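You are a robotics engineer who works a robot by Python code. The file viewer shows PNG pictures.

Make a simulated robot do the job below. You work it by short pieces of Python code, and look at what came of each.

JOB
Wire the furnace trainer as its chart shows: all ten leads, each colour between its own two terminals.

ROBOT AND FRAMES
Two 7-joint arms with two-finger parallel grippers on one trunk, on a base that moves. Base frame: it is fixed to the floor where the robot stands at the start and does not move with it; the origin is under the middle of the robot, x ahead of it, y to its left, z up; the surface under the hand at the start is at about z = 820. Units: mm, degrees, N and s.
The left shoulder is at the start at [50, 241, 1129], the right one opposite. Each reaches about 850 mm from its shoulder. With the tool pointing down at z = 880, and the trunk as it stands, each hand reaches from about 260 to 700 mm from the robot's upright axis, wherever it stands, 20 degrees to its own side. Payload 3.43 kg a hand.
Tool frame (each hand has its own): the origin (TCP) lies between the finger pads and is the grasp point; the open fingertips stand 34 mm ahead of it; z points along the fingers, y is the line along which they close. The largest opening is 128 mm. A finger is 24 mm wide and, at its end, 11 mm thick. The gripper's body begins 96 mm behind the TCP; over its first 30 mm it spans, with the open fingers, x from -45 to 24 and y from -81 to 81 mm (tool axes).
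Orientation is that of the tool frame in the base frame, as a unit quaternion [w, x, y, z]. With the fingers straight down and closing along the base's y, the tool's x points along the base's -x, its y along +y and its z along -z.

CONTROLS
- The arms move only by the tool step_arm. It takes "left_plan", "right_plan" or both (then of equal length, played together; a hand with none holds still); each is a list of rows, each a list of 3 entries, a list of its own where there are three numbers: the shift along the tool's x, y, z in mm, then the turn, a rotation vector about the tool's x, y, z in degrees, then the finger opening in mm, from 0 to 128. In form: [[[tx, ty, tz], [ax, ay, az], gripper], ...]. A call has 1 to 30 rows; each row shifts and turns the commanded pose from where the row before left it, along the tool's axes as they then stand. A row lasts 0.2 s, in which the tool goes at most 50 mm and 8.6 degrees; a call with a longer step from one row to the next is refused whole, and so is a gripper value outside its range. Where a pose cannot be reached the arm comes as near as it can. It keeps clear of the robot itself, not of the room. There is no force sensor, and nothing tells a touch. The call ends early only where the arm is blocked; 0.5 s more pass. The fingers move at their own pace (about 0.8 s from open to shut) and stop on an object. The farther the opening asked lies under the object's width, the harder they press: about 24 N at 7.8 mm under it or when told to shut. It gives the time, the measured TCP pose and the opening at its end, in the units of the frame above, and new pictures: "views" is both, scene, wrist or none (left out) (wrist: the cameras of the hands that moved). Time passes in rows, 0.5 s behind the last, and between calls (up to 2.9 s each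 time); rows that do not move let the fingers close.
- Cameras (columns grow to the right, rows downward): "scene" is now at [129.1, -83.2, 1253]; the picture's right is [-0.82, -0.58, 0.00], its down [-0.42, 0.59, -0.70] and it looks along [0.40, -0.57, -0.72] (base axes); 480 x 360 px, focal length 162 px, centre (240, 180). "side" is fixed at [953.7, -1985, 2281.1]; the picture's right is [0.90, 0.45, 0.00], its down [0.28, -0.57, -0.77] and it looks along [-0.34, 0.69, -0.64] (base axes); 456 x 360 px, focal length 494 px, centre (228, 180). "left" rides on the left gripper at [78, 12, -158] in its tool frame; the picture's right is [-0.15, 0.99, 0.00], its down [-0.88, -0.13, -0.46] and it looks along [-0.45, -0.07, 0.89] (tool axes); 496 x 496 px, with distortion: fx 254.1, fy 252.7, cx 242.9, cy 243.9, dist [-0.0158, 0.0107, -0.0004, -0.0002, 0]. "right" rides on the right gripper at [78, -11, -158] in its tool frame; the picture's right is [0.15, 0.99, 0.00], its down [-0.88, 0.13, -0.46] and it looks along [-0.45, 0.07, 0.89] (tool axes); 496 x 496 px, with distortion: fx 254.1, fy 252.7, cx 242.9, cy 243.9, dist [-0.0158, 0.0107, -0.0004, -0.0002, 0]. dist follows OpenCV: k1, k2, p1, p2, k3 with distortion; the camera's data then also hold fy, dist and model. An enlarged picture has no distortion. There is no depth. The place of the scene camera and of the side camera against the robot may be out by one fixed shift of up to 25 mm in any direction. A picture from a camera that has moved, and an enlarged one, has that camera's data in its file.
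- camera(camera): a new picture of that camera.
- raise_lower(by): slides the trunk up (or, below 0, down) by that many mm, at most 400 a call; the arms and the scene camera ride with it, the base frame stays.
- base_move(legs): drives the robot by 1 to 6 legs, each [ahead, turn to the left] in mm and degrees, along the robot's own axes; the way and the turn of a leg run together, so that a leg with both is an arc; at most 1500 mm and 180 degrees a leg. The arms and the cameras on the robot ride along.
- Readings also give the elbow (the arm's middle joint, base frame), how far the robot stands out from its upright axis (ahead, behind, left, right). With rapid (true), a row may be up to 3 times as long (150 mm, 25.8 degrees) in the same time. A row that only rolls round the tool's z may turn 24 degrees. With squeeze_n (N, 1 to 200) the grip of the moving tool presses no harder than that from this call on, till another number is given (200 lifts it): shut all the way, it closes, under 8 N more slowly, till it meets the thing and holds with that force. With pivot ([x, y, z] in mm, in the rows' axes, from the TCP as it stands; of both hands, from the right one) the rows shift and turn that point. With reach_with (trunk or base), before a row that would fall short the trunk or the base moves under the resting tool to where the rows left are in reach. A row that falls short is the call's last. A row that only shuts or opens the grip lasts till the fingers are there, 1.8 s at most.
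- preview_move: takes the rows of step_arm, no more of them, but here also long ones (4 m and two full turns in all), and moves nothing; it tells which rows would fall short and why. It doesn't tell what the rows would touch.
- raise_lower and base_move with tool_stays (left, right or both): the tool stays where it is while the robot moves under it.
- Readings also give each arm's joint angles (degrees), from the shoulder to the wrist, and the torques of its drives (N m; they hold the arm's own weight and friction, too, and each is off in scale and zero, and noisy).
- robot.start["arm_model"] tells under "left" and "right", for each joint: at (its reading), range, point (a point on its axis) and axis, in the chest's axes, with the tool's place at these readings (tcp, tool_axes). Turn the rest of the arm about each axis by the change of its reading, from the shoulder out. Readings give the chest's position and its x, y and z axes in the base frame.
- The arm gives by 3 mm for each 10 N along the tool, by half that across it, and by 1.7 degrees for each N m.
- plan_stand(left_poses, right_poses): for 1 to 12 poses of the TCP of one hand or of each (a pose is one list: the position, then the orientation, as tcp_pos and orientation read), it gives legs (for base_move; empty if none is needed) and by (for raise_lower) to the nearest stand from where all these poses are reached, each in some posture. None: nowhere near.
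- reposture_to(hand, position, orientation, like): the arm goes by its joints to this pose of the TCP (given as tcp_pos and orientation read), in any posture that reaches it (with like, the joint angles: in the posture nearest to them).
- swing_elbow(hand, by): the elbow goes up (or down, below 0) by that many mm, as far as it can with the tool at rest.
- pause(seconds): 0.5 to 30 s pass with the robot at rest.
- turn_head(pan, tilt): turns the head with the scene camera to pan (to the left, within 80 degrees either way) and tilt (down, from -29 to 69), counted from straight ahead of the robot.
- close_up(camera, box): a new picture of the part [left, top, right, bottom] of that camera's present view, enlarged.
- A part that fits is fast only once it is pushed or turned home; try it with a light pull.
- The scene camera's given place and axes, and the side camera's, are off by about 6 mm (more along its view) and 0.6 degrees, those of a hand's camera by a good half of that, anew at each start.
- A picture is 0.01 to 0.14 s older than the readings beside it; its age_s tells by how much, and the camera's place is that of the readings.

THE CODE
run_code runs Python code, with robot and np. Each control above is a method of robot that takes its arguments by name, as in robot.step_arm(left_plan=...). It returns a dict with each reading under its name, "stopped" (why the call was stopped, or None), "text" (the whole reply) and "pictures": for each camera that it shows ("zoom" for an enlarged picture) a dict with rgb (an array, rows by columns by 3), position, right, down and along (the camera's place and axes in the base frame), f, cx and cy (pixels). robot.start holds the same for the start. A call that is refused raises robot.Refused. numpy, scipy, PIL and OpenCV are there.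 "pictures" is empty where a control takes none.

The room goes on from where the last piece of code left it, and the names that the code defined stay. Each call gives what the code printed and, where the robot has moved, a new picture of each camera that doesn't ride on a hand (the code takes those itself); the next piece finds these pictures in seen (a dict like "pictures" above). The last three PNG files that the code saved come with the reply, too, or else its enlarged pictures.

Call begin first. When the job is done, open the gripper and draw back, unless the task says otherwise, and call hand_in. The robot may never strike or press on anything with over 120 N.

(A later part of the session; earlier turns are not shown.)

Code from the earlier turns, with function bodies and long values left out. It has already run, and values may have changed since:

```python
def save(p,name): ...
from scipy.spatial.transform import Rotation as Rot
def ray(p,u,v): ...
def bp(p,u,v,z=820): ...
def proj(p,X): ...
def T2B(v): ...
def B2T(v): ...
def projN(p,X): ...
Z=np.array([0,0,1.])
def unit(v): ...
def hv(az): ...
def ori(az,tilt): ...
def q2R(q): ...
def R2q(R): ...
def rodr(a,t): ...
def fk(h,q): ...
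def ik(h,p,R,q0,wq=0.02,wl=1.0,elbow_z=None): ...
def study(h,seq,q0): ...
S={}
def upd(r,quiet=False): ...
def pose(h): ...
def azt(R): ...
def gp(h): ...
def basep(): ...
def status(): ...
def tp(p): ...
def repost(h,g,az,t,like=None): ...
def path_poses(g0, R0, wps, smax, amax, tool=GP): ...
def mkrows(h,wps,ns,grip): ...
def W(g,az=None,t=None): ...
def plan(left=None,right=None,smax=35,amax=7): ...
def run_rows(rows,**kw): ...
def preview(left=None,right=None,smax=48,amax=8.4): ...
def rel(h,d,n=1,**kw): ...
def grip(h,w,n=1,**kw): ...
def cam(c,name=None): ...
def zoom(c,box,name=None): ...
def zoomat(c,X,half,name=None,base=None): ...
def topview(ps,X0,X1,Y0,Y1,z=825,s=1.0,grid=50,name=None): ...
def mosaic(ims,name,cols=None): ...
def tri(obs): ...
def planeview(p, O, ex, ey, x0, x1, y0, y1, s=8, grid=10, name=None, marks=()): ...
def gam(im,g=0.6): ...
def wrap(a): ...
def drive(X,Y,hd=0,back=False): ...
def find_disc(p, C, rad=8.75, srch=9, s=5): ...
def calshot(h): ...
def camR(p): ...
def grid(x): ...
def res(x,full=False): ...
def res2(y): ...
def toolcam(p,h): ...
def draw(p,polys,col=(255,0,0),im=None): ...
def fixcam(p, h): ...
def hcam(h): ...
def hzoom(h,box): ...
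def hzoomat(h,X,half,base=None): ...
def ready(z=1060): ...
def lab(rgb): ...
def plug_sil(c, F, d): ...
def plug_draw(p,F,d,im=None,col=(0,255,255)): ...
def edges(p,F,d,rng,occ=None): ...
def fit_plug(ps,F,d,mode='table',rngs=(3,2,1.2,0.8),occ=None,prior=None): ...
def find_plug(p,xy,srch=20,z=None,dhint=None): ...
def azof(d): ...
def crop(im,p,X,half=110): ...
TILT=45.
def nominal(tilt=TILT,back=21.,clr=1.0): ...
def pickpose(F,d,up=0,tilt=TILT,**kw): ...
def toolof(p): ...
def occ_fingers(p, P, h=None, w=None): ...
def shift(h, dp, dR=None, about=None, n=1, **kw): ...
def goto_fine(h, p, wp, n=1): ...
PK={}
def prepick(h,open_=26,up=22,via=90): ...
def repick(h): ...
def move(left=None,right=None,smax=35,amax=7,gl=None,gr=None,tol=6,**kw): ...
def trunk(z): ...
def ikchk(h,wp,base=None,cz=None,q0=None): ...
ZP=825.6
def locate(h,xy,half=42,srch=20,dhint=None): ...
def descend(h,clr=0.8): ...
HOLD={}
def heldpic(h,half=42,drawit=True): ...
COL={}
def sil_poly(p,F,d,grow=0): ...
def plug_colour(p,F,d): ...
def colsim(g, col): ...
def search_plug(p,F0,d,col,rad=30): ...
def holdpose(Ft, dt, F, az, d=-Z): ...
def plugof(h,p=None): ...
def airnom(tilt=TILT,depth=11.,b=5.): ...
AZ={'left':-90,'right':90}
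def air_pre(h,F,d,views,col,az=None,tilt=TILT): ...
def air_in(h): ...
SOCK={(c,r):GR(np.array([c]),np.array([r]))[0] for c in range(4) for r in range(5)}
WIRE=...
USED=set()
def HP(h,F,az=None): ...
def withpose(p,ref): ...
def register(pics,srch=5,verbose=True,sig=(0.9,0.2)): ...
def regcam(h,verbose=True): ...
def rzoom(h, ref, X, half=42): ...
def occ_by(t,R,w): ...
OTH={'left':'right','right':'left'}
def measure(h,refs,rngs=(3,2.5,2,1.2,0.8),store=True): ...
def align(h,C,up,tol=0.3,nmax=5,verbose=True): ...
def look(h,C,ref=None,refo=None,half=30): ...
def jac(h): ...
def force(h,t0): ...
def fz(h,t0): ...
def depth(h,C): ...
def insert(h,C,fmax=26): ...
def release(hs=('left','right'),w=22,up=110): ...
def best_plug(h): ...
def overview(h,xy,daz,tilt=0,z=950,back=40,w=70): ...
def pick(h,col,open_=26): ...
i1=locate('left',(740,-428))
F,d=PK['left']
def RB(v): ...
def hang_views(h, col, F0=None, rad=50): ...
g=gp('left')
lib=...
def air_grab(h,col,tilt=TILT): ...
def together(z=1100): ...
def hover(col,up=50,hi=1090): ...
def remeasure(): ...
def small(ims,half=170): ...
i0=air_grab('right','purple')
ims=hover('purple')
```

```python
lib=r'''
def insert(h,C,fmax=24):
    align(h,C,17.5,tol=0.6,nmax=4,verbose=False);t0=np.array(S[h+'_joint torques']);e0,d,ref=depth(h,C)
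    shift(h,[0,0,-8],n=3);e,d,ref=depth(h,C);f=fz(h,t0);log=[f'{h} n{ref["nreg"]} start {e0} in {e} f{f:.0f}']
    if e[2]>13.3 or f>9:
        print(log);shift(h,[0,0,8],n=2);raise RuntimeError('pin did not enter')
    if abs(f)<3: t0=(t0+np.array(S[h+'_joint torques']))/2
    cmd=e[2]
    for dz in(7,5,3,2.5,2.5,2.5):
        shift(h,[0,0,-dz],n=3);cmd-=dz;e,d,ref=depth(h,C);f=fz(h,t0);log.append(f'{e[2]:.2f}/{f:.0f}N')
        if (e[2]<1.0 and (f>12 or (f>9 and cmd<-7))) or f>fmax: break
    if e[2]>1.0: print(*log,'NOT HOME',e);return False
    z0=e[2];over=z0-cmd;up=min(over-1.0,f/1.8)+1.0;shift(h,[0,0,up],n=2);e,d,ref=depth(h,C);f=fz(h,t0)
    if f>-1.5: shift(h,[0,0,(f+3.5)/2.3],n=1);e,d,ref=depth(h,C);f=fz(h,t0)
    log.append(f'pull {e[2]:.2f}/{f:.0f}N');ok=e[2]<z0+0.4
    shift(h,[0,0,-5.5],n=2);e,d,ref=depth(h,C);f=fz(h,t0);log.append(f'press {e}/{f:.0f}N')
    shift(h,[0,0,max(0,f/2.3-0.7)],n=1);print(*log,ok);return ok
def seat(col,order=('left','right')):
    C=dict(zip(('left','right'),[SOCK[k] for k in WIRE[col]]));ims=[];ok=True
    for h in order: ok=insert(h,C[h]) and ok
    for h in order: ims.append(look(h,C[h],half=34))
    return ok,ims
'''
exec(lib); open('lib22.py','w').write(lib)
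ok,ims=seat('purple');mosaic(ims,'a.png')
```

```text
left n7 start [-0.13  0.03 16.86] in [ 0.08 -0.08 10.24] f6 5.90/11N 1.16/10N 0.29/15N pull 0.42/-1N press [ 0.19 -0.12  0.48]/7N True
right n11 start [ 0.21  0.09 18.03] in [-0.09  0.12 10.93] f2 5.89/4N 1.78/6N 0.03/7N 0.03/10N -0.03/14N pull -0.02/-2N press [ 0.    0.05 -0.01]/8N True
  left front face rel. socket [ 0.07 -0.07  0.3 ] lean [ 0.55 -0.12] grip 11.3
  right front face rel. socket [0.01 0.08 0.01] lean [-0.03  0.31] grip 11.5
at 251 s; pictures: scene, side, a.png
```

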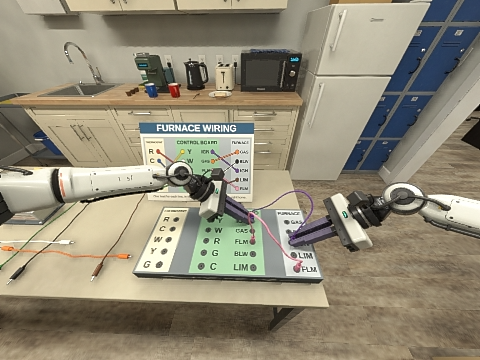

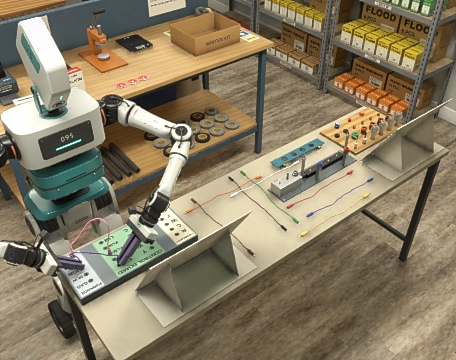

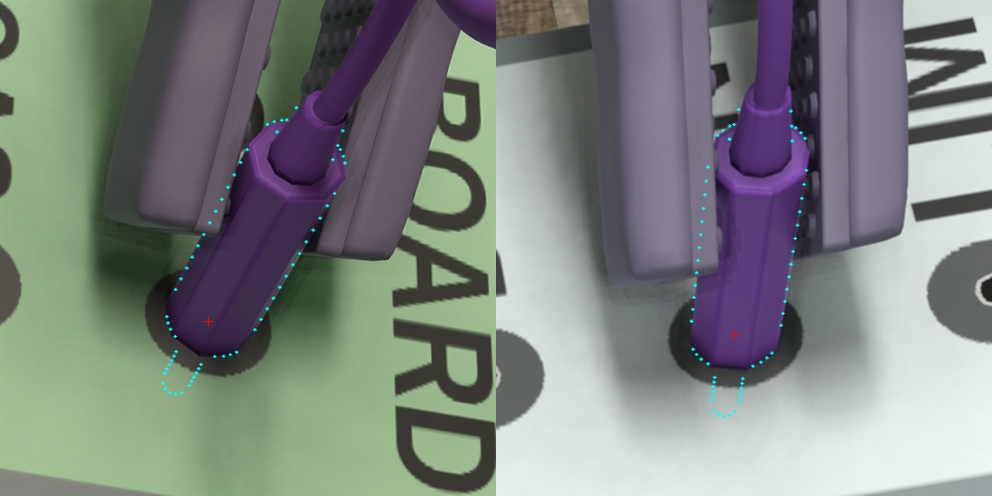

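```python
sL,sR=[SOCK[k] for k in WIRE['purple']]
t0=np.array(S['left_joint torques'])
for dz in(-4,-3,6):
    shift('left',[0,0,dz],n=2);e,d,ref=depth('left',sL);print(e,fz('left',t0))
refs={h:regcam(h) for h in('left','right')};ims=measure('left',refs,rngs=(1.2,0.8));print(plugof('left',refs['left'])[0]-sL)
release(up=150);USED.update(WIRE['purple']);upd(robot.pause(seconds=1))
z=zoomat('scene',(430,-1000,900),70)
mosaic([cam('left'),cam('right'),z],'a.png');status()
```

```text
[ 0.11 -0.03  0.37] 3.626380372492145
[ 0.16 -0.05  0.28] 12.074925061714387
[ 0.17 -0.09  0.34] -1.0593335653948308
 reg left n 6 corr [ 0.43 -0.52  0.26 -0.08 -0.01  0.02] rms 0.02
 reg right n 12 corr [-0.09  0.14 -0.12 -0.03  0.02  0.06] rms 0.03
left in hand [-5.25  0.29 43.83] angle [44.75 -0.41] change [-0.09 -0.08 -0.17] fit 0.9
[ 0.08 -0.16  0.17]
left gp [ 507.31 -876.34 1023.89] az/tilt/roll [-89.95  45.24  -0.04] grip 22.5 q [ 92.  46. -94.  95. -54.  56. -54.] elb [ 292. -479. 1223.]
right gp [  437.76 -1157.06  1028.74] az/tilt/roll [89.91 44.83  0.25] grip 21.5 q [ 77.  78. -76. 107. -52.  71. -67.] elb [  166. -1474.  1207.]
base [  23.65 -934.02    1.3 ] chest z 1221.0 t 257.8
at 258 s; pictures: scene, side, a.png
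```

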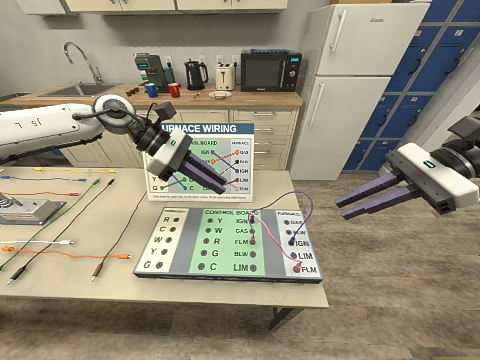

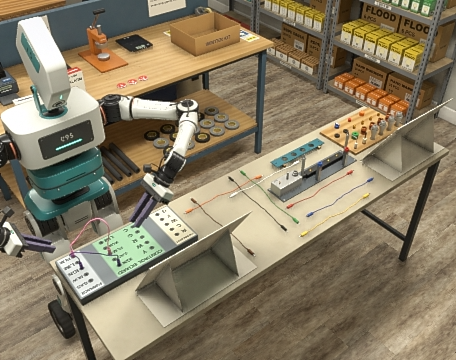

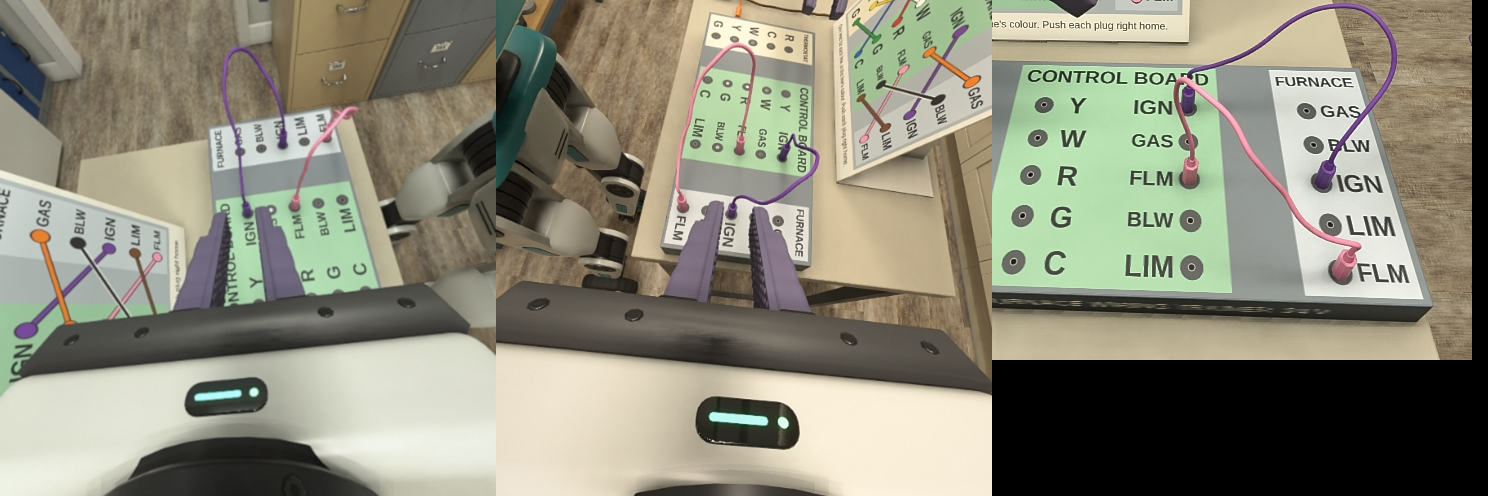

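```python
for Yb in(-680,-760,-840):
    q=[110,55,-100,115,-60,80,-30]
    for wp in[W((380,-520,1000),-45,0),W((300,-520,950),0,0),W((345,-520,834),0,-45)]:
        q,e,el=ikchk('left',wp,(0,Yb,0),1200,q);print(Yb,q.round(0),round(e,1),el.round(0))
ready(1110);drive(0,-760,0)
move(left=W((380,-520,1020),-45,0),gl=70)
move(left=W((330,-520,950),0,-10))
p=hcam('left');topview(p,280,520,-680,-340,z=ZP,s=2,grid=50,name='b.png');status()
```

```text
-680 [ 117.   42. -109.  119.  -72.   81.   27.] 0.0 [ 268. -244. 1305.]
-680 [ 117.   45. -115.  137.  -80.   73.   86.] 0.0 [ 262. -234. 1298.]
-680 [  84.   23. -115.   71.  -55.   95.   42.] 0.0 [ 340. -334. 1159.]
-760 [ 116.   57. -108.  121.  -76.   87.   16.] 0.0 [ 217. -268. 1276.]
-760 [ 115.   65. -113.  139.  -84.   82.   71.] 0.0 [ 186. -245. 1253.]
-760 [  87.   32. -121.   73.  -55.   95.   33.] 0.0 [ 322. -371. 1176.]
-840 [ 115.   71. -106.  119.  -79.   93.    2.] 0.0 [ 163. -313. 1246.]
-840 [ 112.   83. -110.  137.  -87.   90.   53.] 0.0 [ 103. -293. 1214.]
-840 [  90.   38. -127.   71.  -56.   96.   23.] 0.0 [ 303. -419. 1188.]
base [  -2.67 -755.96    0.5 ]
left gp [ 329.2  -519.19  948.83] az/tilt/roll [ -0.27 -10.08   0.14] grip 69.6 q [ 112.   56. -119.  123.  -76.   79.   60.] elb [ 223. -272. 1287.]
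right gp [ 380.04 -895.75 1107.29] az/tilt/roll [90.47 19.42  0.03] grip 21.5 q [101.  54. -77. 117. -66.  88. -23.] elb [  249. -1238.  1268.]
base [  -2.63 -756.05    0.4 ] chest z 1226.3 t 272.7
at 273 s; pictures: scene, side, b.png
```

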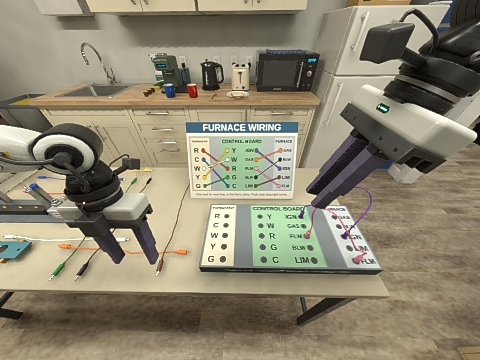

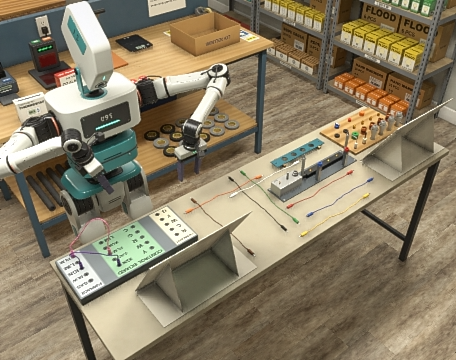

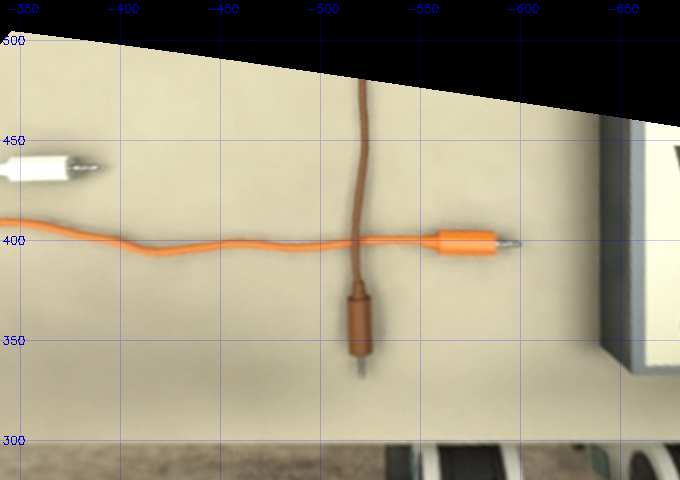

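```python
nominal.__defaults__=(TILT,22.,1.0)
i1=locate('left',(357,-519));F,d=PK['left'];preview(left=[pickpose(F,d,90),pickpose(F,d,0)])
ims=pick('left','brown');mosaic(small([i1]+ims),'a.png');status()
```

```text
left plug [ 343.5  -520.33  825.6 ] az -178.4 fit 0.91
every row is in reach
left refit: along 1.87 across -0.59 daz 0.45 fit 0.8
left plug estimate [ 343.2  -519.84  826.4 ]
corner z 824.4597262157707 plug in tool [-5.36 -0.39 48.63] nominal [-6.95  0.   46.16]
width 11.0
left gp [ 361.75 -519.9   838.55] az/tilt/roll [  2.22 -45.13   0.48] grip 11.0 q [  83.   28. -121.   63.  -54.   96.   29.] elb [ 329. -388. 1184.]
right gp [ 380.18 -895.73 1107.18] az/tilt/roll [90.46 19.36  0.12] grip 21.5 q [101.  54. -77. 117. -66.  88. -23.] elb [  249. -1238.  1268.]
base [  -2.63 -756.05    0.4 ] chest z 1226.0 t 276.4
at 276 s; pictures: scene, side, a.png
```

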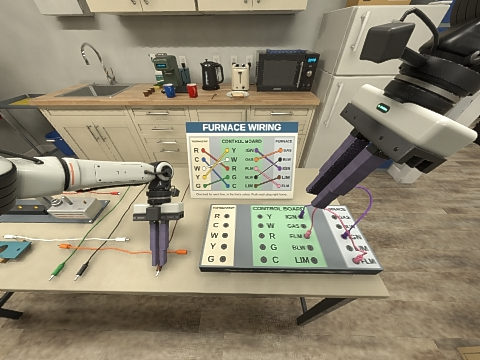

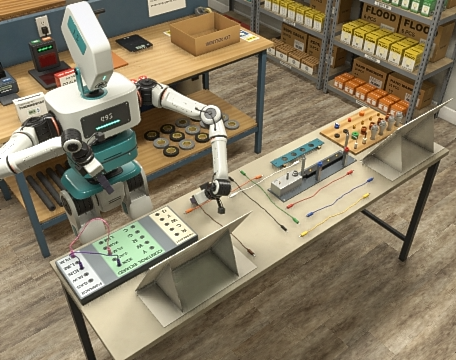

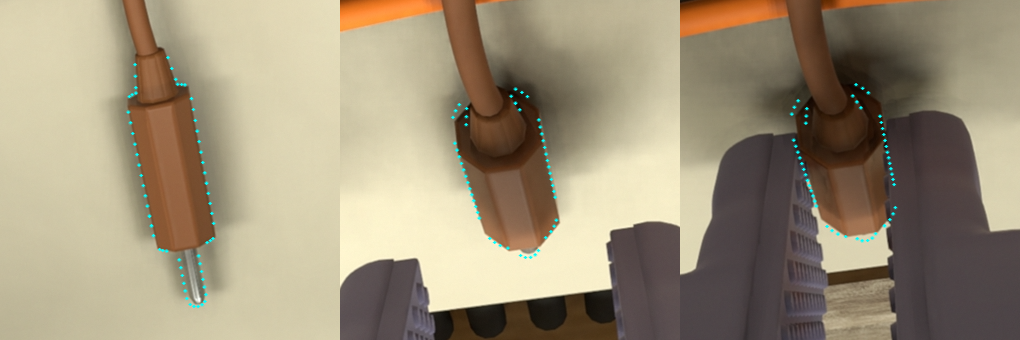

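```python
lib=r'''
def settle(h,clr=0.9,nmax=3):
    X,d=PK[h+'3'];Ft,dt=nominal(clr=clr)
    for i in range(nmax+1):
        z=hzoomat(h,X-d*12,42);Fc,dc,sc=search_plug(z,X,d,PK[h+'c'],6)
        F2,d2,qy=fit_plug([z],Fc,d,mode='free',occ=occ_fingers,rngs=(1.5,1.2,0.8),prior=[1.5,1.5,1.5,.3,.3,1,.3])
        o,v=ray(z,*proj(z,F2));X2=o+v*((X-o)@d)/(v@d);t,R=toolof(z);cur=R.T@(X2-t);e=R@(cur-Ft)
        print('  plug in tool',cur,'move needed',e,'corner z',round((t+R@[12,0,34])[2],1),'fit',round(qy,2))
        if (e[2]>-0.7 and abs(e@d)<1.6 and abs(cur[1])<1.8) or i==nmax: break
        e[2]=np.clip(e[2],-3,0.5);shift(h,e,n=1)
    HOLD[h]=(cur*[1,0,1],unit(R.T@d*[1,0,1]));return plug_draw(z,X2,d)
def pick(h,col,open_=26):
    COL[col]=plug_colour(PK[h+'1'],*PK[h]);PK[h+'c']=COL[col];i2=prepick(h,open_=open_)
    F,d=PK[h];F2,d2,_,qy=PK[h+'2']
    if qy<0.6 or np.linalg.norm(F2-F)>6 or abs(wrap(azof(d2)-azof(d)))>4:
        mosaic([i2],'a.png');raise RuntimeError('refit doubtful')
    descend(h);i3=settle(h);grip(h,0);print('width',S[h+'_grip_width'])
    return [i3,heldpic(h)[0]]
'''
exec(lib); open('lib23.py','w').write(lib)
grip('left',26);PK['leftc']=COL['brown']
i3=settle('left');grip('left',0);print(S['left_grip_width'])
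mosaic(small([i3,heldpic('left')[0]]),'a.png')
```

```text
plug in tool [-5.62 -0.35 48.37] move needed [-0.63  0.31 -2.41] corner z 824.4 fit 0.85
  plug in tool [-7.81 -0.46 47.86] move needed [-1.82  0.39 -0.49] corner z 822.2 fit 0.91
  plug in tool [-6.19 -0.51 46.51] move needed [ 0.27  0.52 -0.69] corner z 822.0 fit 0.86
10.9
at 279 s; pictures: scene, side, a.png
```

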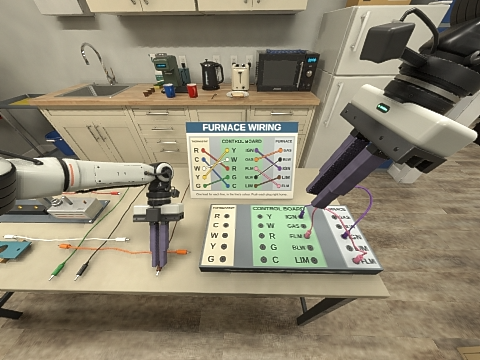

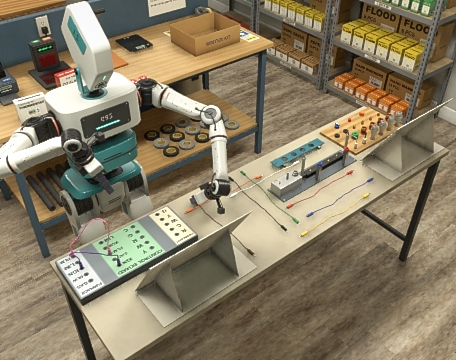

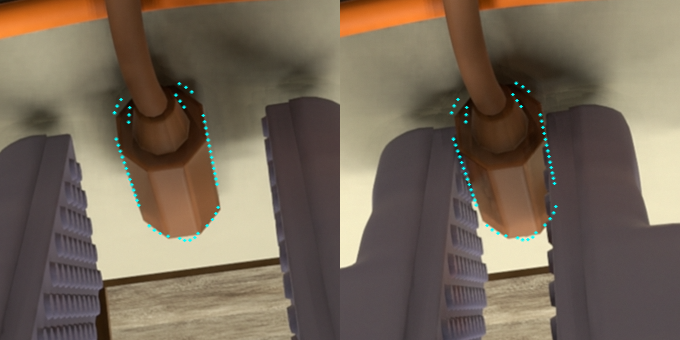

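```python
g=gp('left')
move(left=[W(g+[0,0,30],2,-45),W((380,-505,950),-5,-30),W((410,-480,1100),-40,5),W((425,-480,1240),-80,40),W(RB((430,130,1300)),-90,45)],smax=20)
ims=hang_views('right','brown');mosaic(ims,'a.png');status()
```

```text
scores 0.5694402 0.72943205 miss [2.23 2.23] F [ 422.04 -677.69  996.1 ] d [ 0.01  0.09 -1.  ] fit 0.85 off [-5.31 10.56  7.86]
left gp [ 425.27 -628.25 1301.04] az/tilt/roll [-89.94  44.82  -0.13] grip 10.9 q [125.  52. -90.  88. -36.  85. -42.] elb [ 216. -282. 1343.]
right gp [ 372.61 -759.9  1027.  ] az/tilt/roll [90.35 54.91 -0.02] grip 59.5 q [ 71.  55. -77. 123. -72.  44. -35.] elb [  238. -1242.  1165.]
base [  -2.63 -756.05    0.4 ] chest z 1225.1 t 294.3
at 294 s; pictures: scene, side, a.png
```

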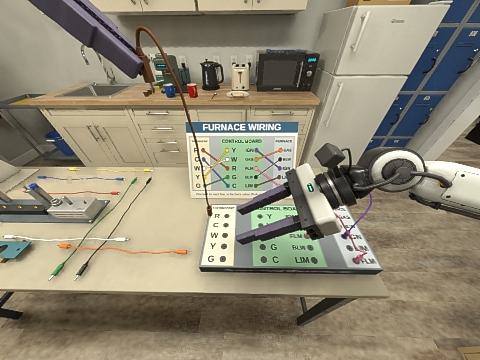

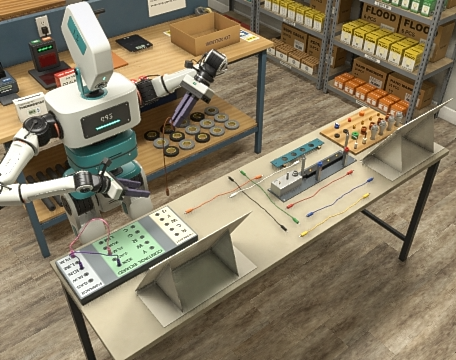

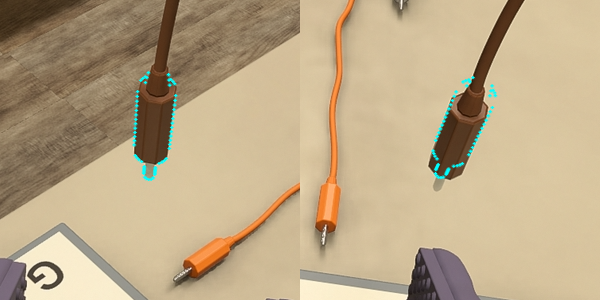

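```python
upd(robot.pause(seconds=3))
F=PK['rightV'][0]
for i in range(4):
    z=hzoomat('right',F,60);print(search_plug(z,F,-Z,COL['brown'],20));upd(robot.pause(seconds=0.6))
ims=hang_views('right','brown',F0=F);mosaic(ims,'a.png')
```

```text
(array([ 421.05, -682.72,  993.37]), array([ 0.,  0., -1.]), np.float32(0.7171025))
(array([ 421.  , -682.67,  993.39]), array([ 0.,  0., -1.]), np.float32(0.7033827))
(array([ 420.98, -682.45,  993.51]), array([ 0.,  0., -1.]), np.float32(0.76728517))
(array([ 421.06, -682.72,  993.37]), array([ 0.,  0., -1.]), np.float32(0.73456657))
scores 0.5652507 0.72338766 miss [0.27 0.27] F [ 421.27 -680.18  992.36] d [ 0.03  0.05 -1.  ] fit 0.94 off [-0.77 -2.49 -3.74]
at 305 s; pictures: scene, side, a.png
```

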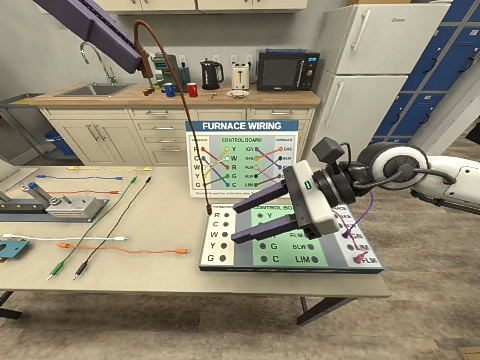

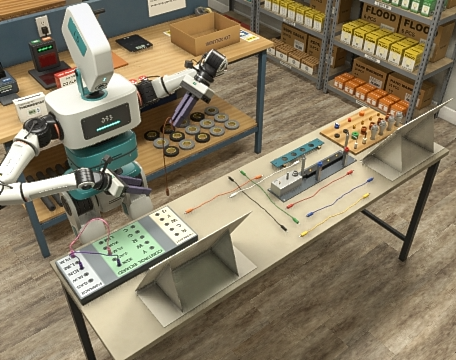

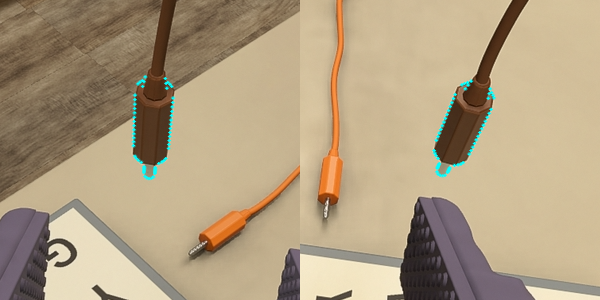

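```python
lib=r'''
def hover(col,up=45,hi=1100,out=(20,20)):
    sL,sR=[SOCK[k] for k in WIRE[col]];sL=sL+[0,out[0],0];sR=sR-[0,out[1],0]
    move(left=[HP('left',[sL[0],sL[1],hi]),HP('left',sL+Z*up)],right=[HP('right',[sR[0],sR[1],hi]),HP('right',sR+Z*up)],smax=20)
    upd(robot.pause(seconds=1))
    return remeasure()
def wide(name='b.png',Y=-1000):
    a=zoom('left',[100,0,400,300]);b=zoom('right',[100,0,400,300]);mosaic([a,b,zoomat('scene',(430,Y,920),70)],name)
'''
exec(lib); open('lib24.py','w').write(lib)
i0=air_grab('right','brown');together();drive(10,-940,0)
ims=hover('brown');mosaic(small(ims),'a.png');wide();status()
```

```text
right air plug [ 421.95 -679.56  993.02] was [ 421.27 -680.18  992.36] miss [0.72 0.46 0.29] score 0.72 1.0
width 11.2
base [  12.29 -940.19    1.7 ]
 reg left n 7 corr [-0.55  0.05  0.79 -0.09  0.   -0.13] rms 0.03
 reg right n 13 corr [ 0.27  0.    0.12 -0.03 -0.04  0.1 ] rms 0.04
left in hand [-6.45  0.16 47.07] angle [43.11 -0.19] change [-0.16 -0.21 -0.58] fit 0.91
right in hand [-12.73  -0.39  46.55] angle [41.67 -0.6 ] change [-0.39  2.39 -4.39] fit 0.96
left gp [ 366.06 -933.2   921.26] az/tilt/roll [-89.75  44.89  -0.16] grip 10.9 q [  91.   46. -116.  121.  -81.   26.  -30.] elb [ 278. -482. 1226.]
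right gp [  403.64 -1099.39   923.3 ] az/tilt/roll [89.95 45.    0.06] grip 11.1 q [ 60.  73. -78. 113. -64.  52. -66.] elb [  176. -1472.  1176.]
base [  12.29 -940.19    1.7 ] chest z 1229.5 t 324.1
at 324 s; pictures: scene, side, a.png, b.png
```

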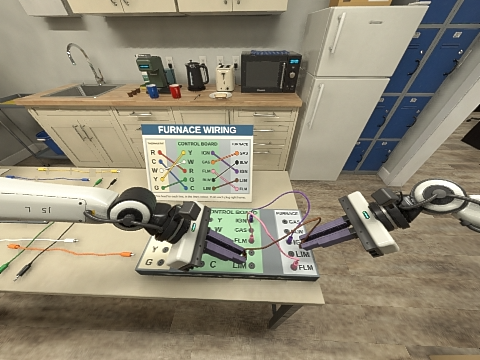

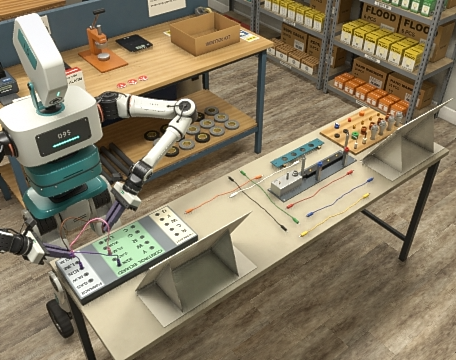

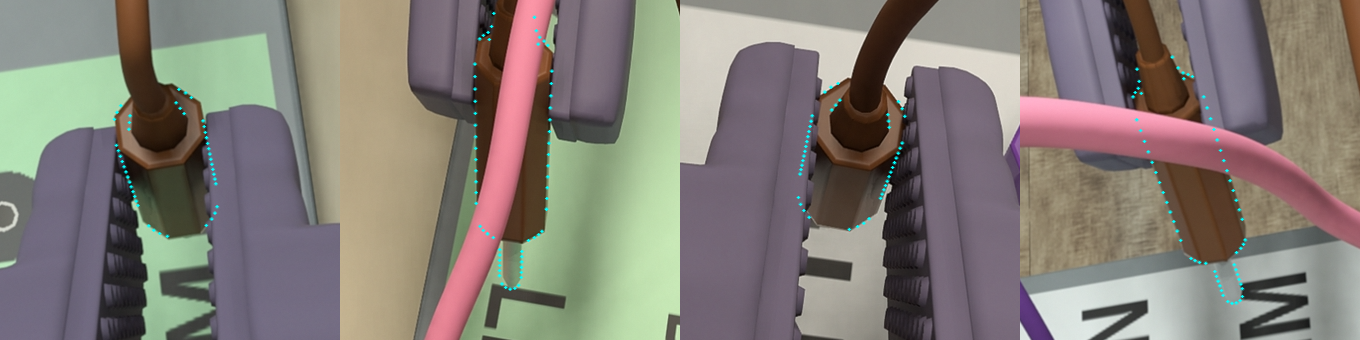

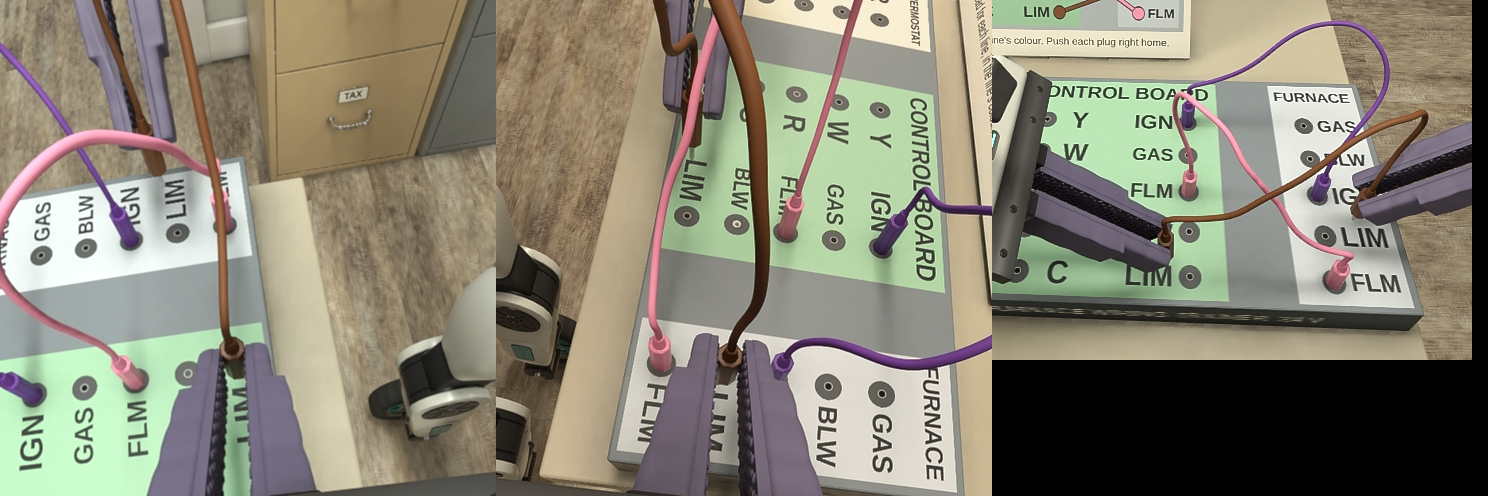

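```python
lib=r'''
def centre(col,up=27):
    sL,sR=[SOCK[k] for k in WIRE[col]]
    move(left=HP('left',sL+Z*up),right=HP('right',sR+Z*up),smax=10,amax=2)
    refs={h:regcam(h,False) for h in('left','right')};ims=[]
    for h in refs:
        old=HOLD[h];ims+=measure(h,refs,rngs=(1.5,1.2,0.8));a=old[0]+old[1]*14;b=HOLD[h][0]+HOLD[h][1]*14;print('   tip change',b-a)
        PK[h+'dt']=np.linalg.norm(b-a)
    return ims
'''
exec(lib); open('lib25.py','w').write(lib)
i0=centre('brown')
mosaic(small(i0),'b.png')
assert max(PK['leftdt'],PK['rightdt'])<1.0
ok,ims=seat('brown');mosaic(ims,'a.png')
```

```text
left in hand [-6.39  0.01 46.54] angle [43.46 -0.96] change [0.16 0.31 0.43] fit 0.87
   tip change [ 0.01 -0.34 -0.59]
right in hand [-12.84  -0.49  46.37] angle [42.11 -0.73] change [-0.1  -0.21  0.06] fit 0.96
   tip change [-0.19 -0.13 -0.26]
left n7 start [-0.05  0.66 17.19] in [ 0.28  0.22 10.56] f4 5.51/10N 1.72/10N 0.34/17N pull 0.38/-6N press [0.16 0.21 0.25]/8N True
right n9 start [-0.1   0.62 17.44] in [ 0.44  1.32 12.75] f8 5.34/6N 1.25/8N 0.35/12N 0.22/14N pull 0.34/-2N press [-0.2   0.68  0.28]/7N True
  left front face rel. socket [0.08 0.16 0.06] lean [0.41 0.13] grip 10.9
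  right front face rel. socket [-0.17  0.72  0.22] lean [-0.22 -0.16] grip 11.1
at 341 s; pictures: scene, side, b.png, a.png
```

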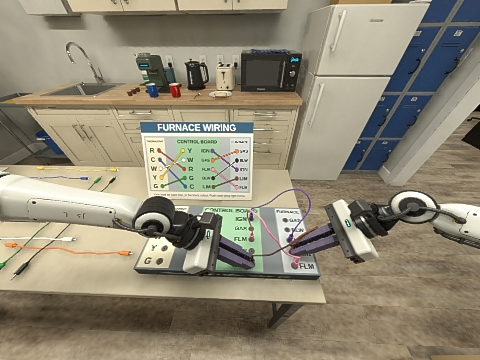

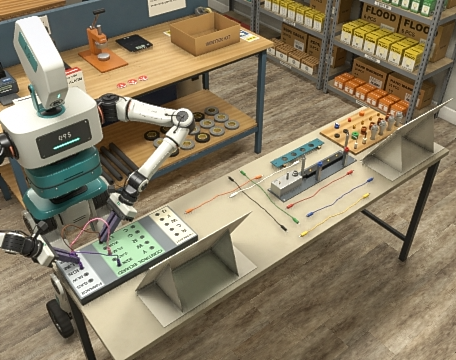

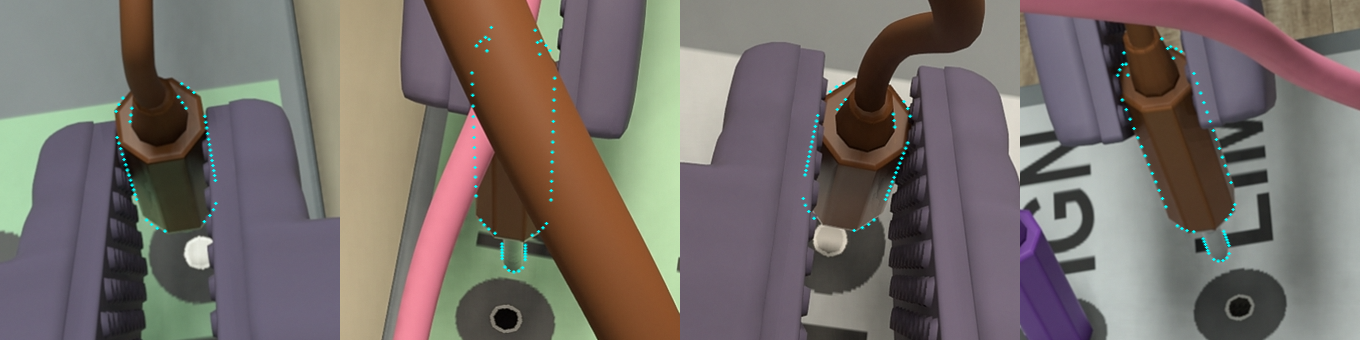

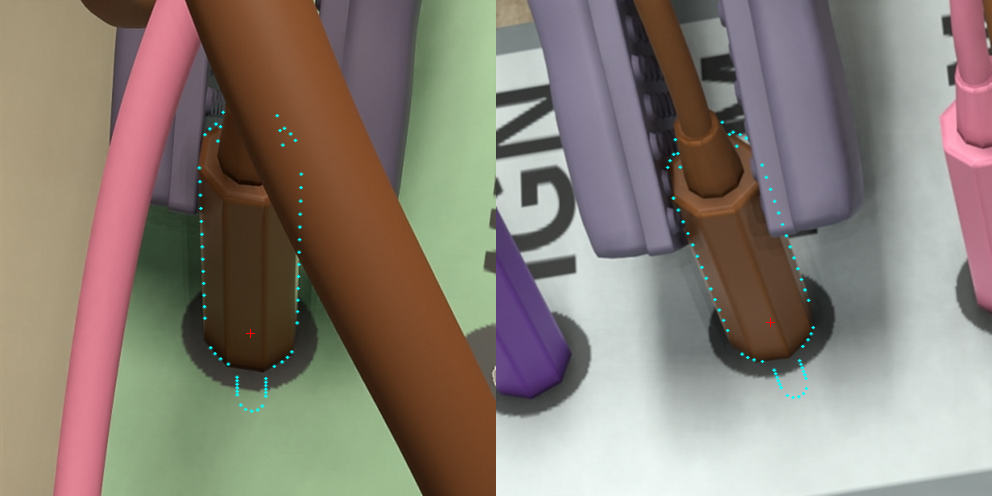

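```python
release(w=21,up=170);USED.update(WIRE['brown']);upd(robot.pause(seconds=1));wide('a.png');status()
```

```text
left gp [ 365.34 -872.29 1048.79] az/tilt/roll [-90.15  43.19   1.22] grip 21.0 q [ 105.   60. -103.  126.  -58.   49.  -37.] elb [ 216. -435. 1259.]
right gp [  400.39 -1157.23  1052.25] az/tilt/roll [90.16 41.86  0.48] grip 20.7 q [ 72.  82. -66. 114. -54.  74. -60.] elb [  140. -1483.  1209.]
base [  12.29 -940.19    1.7 ] chest z 1220.8 t 345.4
at 345 s; pictures: scene, side, a.png
```

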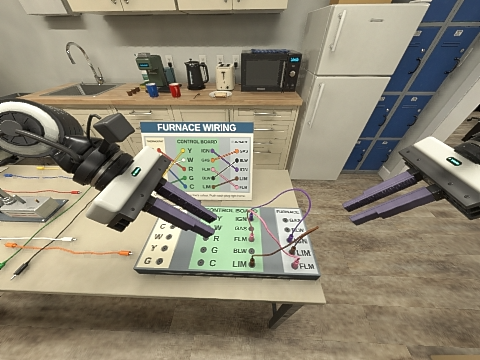

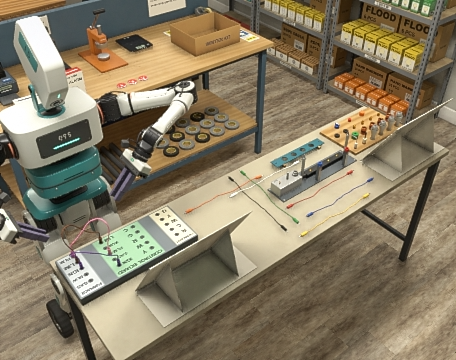

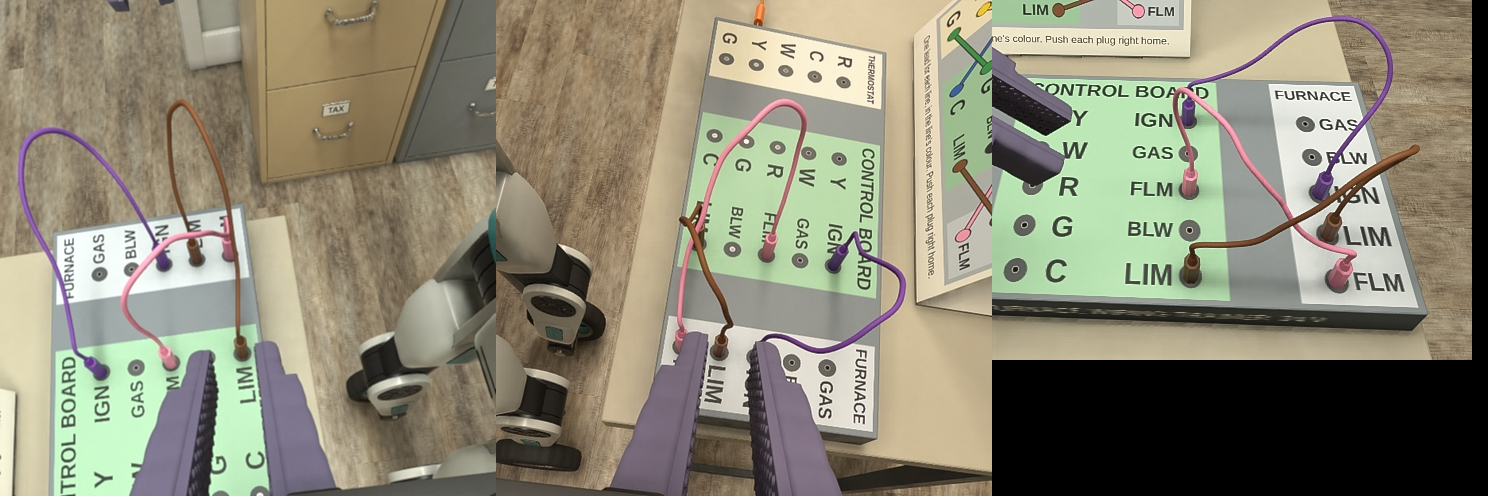

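```python
ready(1120);drive(40,-530,0);trunk(1190)
overview('left',(722,-327),0,tilt=-20,z=940,back=-25)
i1=locate('left',(722,-327));F,d=PK['left'];preview(left=[pickpose(F,d,90),pickpose(F,d,0)])
ims=pick('left','black');mosaic(small([i1]+ims),'a.png');status()
```

```text
base [  20.21 -521.3     0.8 ]
left plug [ 735.78 -327.83  825.6 ] az -3.1 fit 0.91
every row is in reach
left refit: along -0.26 across -0.65 daz -0.25 fit 0.98
left plug estimate [ 735.69 -328.49  825.49]
corner z 820.2957967792429 plug in tool [-8.9  -1.02 47.55] nominal [-6.95  0.   46.16]
  plug in tool [-9.06  0.29 47.41] move needed [2.38 0.17 0.71] corner z 820.3 fit 1.0
  plug in tool [-6.03 -0.24 46.53] move needed [-0.4  -0.22 -0.81] corner z 821.3 fit 1.0
  plug in tool [-6.92 -0.7  45.71] move needed [-0.38 -0.68  0.39] corner z 820.4 fit 1.0
width 10.9
left gp [ 719.28 -326.7   834.19] az/tilt/roll [176.61 -44.96   0.1 ] grip 10.9 q [  86.   31. -116.   80. -140.   40. -100.] elb [ 343. -129. 1161.]
right gp [ 404.54 -655.35 1081.18] az/tilt/roll [90.77 19.94  0.14] grip 20.7 q [ 94.  52. -67. 116. -68.  94. -22.] elb [ 282. -990. 1211.]
base [  20.25 -521.39    0.8 ] chest z 1187.6 t 366.0
at 366 s; pictures: scene, side, a.png
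```

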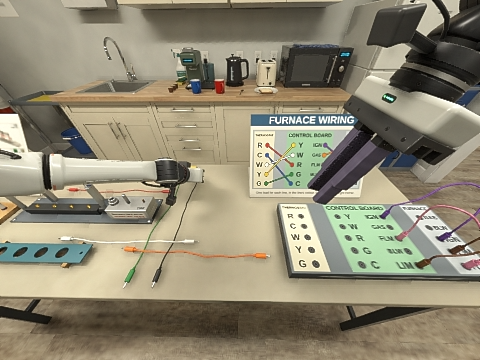

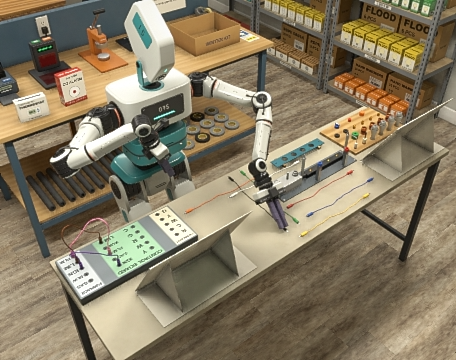

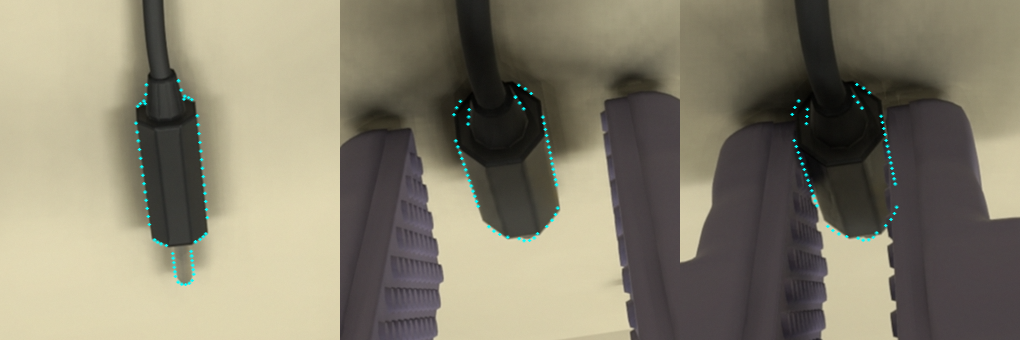

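```python
g=gp('left')
move(left=[W(g+[0,0,30],177,-45),W((790,-335,900),177,-45),W((780,-345,990),180,-45)],smax=12)
z1=zoomat('scene',(450,-300,830),80)
move(left=[W((730,-360,1090),190,-35)],smax=12)
z2=zoomat('scene',(450,-300,830),80)
mosaic([z1,z2],'a.png')
```

```text
at 374 s; pictures: scene, side, a.png
```

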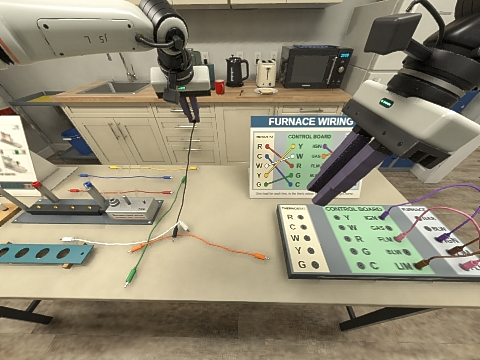

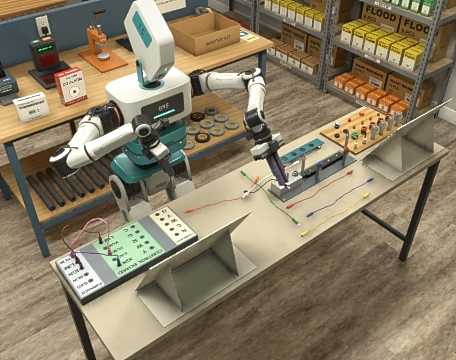

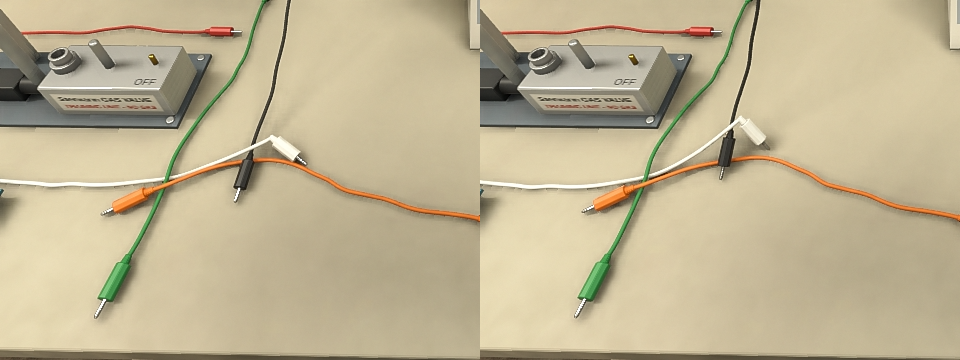

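```python
move(left=[W((640,-390,1170),210,-15)],smax=12)
z1=zoomat('scene',(480,-320,850),80)
move(left=[W((570,-420,1240),235,15)],smax=12)
z2=zoomat('scene',(480,-320,850),80)
mosaic([z1,z2],'a.png');status()
```

```text
left gp [ 606.73 -402.92 1204.11] az/tilt/roll [-137.4    -0.3    -1.79] grip 10.9 q [ 118.  -11. -101.    2.  -72.  115. -123.] elb [ 340. -351. 1327.]
right gp [ 404.45 -655.4  1081.58] az/tilt/roll [90.77 19.94  0.14] grip 20.7 q [ 94.  52. -67. 116. -68.  94. -22.] elb [ 283. -993. 1212.]
base [  20.16 -521.44    0.8 ] chest z 1188.5 t 380.1
Traceback (most recent call last):
  File "code55", line 4, in <module>
    move(left=[W((570,-420,1240),235,15)],smax=12)
    ~~~~^^^^^^^^^^^^^^^^^^^^^^^^^^^^^^^^^^^^^^^^^^
RuntimeError: left short by 48.7 mm 19.6 deg: t: 380.1
left_tcp_pos: [379.2, -620.8, 1232.1]
left_orientation: [0.005, -0.153, 0.988, -0.015]
left_grip_width: 10.9
left_joint angles: [118.1, -10.6, -100.6, 2.3, -71.8, 115.2, -123.1]
left_joint torques: [21.73, 1.73, 0.97, -1.1, 0.05, -0.03, 0.04]
left_elbow: [159.4, -461.8, 1327.3]
left hand ou
at 381 s; pictures: scene, side, 766_zoom.png
```

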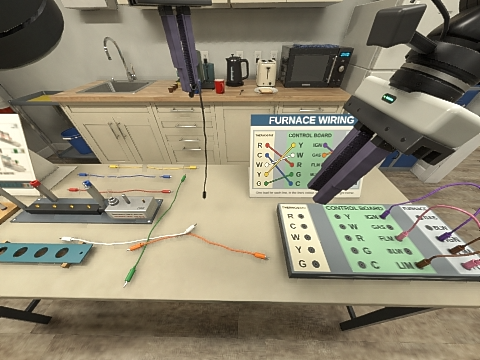

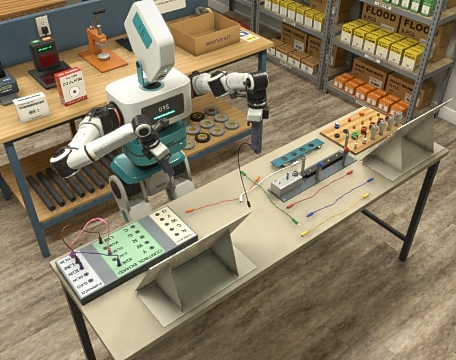

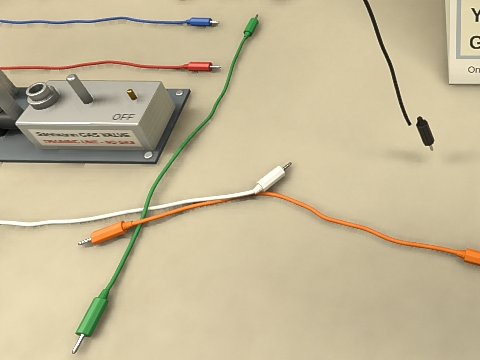

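```python
move(left=[W((520,-400,1205),228,5),W((470,-420,1230),255,35)],smax=15)
trunk(1222)
move(left=[W(RB((420,70,1300)),-89,45)],right=[W(RB((380,-180,1080)),91,30)],smax=15)
upd(robot.pause(seconds=4))
ims=hang_views('right','black');mosaic(ims,'a.png');status()
```

```text
scores 0.7513297 0.74182767 miss [0.61 0.61] F [ 429.57 -501.39  992.28] d [ 0.01  0.06 -1.  ] fit 0.85 off [-9.48  4.81  3.58]
left gp [ 438.   -445.85 1301.18] az/tilt/roll [-89.33  45.24   0.22] grip 10.9 q [127.  47. -92.  92. -35.  77. -36.] elb [ 249.  -62. 1363.]
right gp [ 383.62 -579.74 1028.21] az/tilt/roll [91.05 54.92 -0.12] grip 60.1 q [ 60.  66. -65. 125. -65.  52. -46.] elb [  204. -1040.  1159.]
base [  20.16 -521.44    0.8 ] chest z 1223.1 t 400.3
at 400 s; pictures: scene, side, a.png
```

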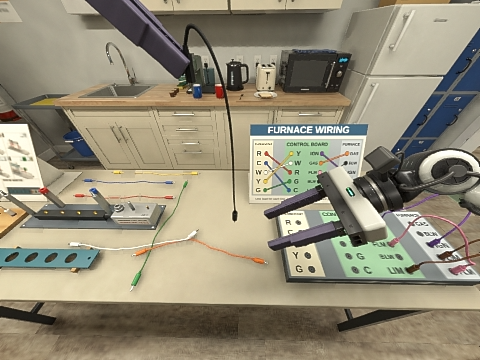

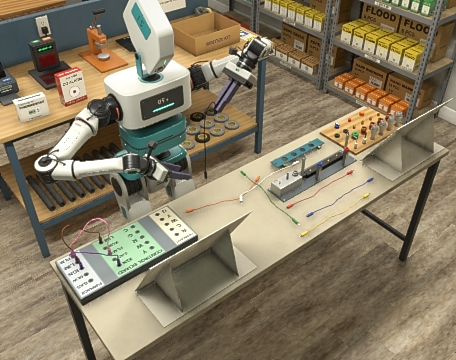

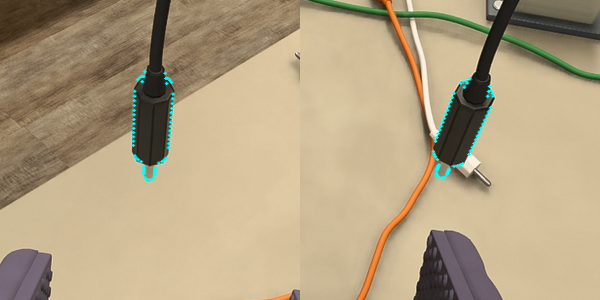

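```python
i0=air_grab('right','black');together();drive(10,-900,0)
move(left=[HP('left',(440,-700,1090)),HP('left',(440,-690,930))],right=[HP('right',(380,-830,1090)),HP('right',(380,-810,1000))],smax=22)
upd(robot.pause(seconds=1))
ims=remeasure();mosaic(small(ims),'a.png');status()
```

```text
right air plug [ 429.41 -500.13  992.61] was [ 429.57 -501.39  992.28] miss [0.81 0.8  0.21] score 0.72 1.0
width 11.5
base [   8.92 -899.84    0.9 ]
 reg left n 15 corr [-0.26 -0.34  0.24 -0.05 -0.03  0.  ] rms 0.04
 reg right n 7 corr [-0.7  -0.69 -0.05 -0.15 -0.11  0.04] rms 0.03
left in hand [-6.76  0.37 45.35] angle [44.85 -0.02] change [-0.37  0.15  0.37] fit 0.93
right in hand [-10.57   0.02  41.1 ] angle [42.01  0.15] change [0.02 0.06 0.99] fit 0.98
left gp [ 439.12 -682.6   948.6 ] az/tilt/roll [-90.05  45.     0.06] grip 10.9 q [  88.   69. -104.   98.  -47.   58.  -81.] elb [ 179. -376. 1222.]
right gp [ 379.82 -811.46 1020.95] az/tilt/roll [89.77 45.43 -0.02] grip 11.5 q [ 73.  33. -76. 118. -94.  55.  -9.] elb [  322. -1289.  1157.]
base [   8.92 -899.84    0.9 ] chest z 1231.3 t 420.3
at 420 s; pictures: scene, side, a.png
```

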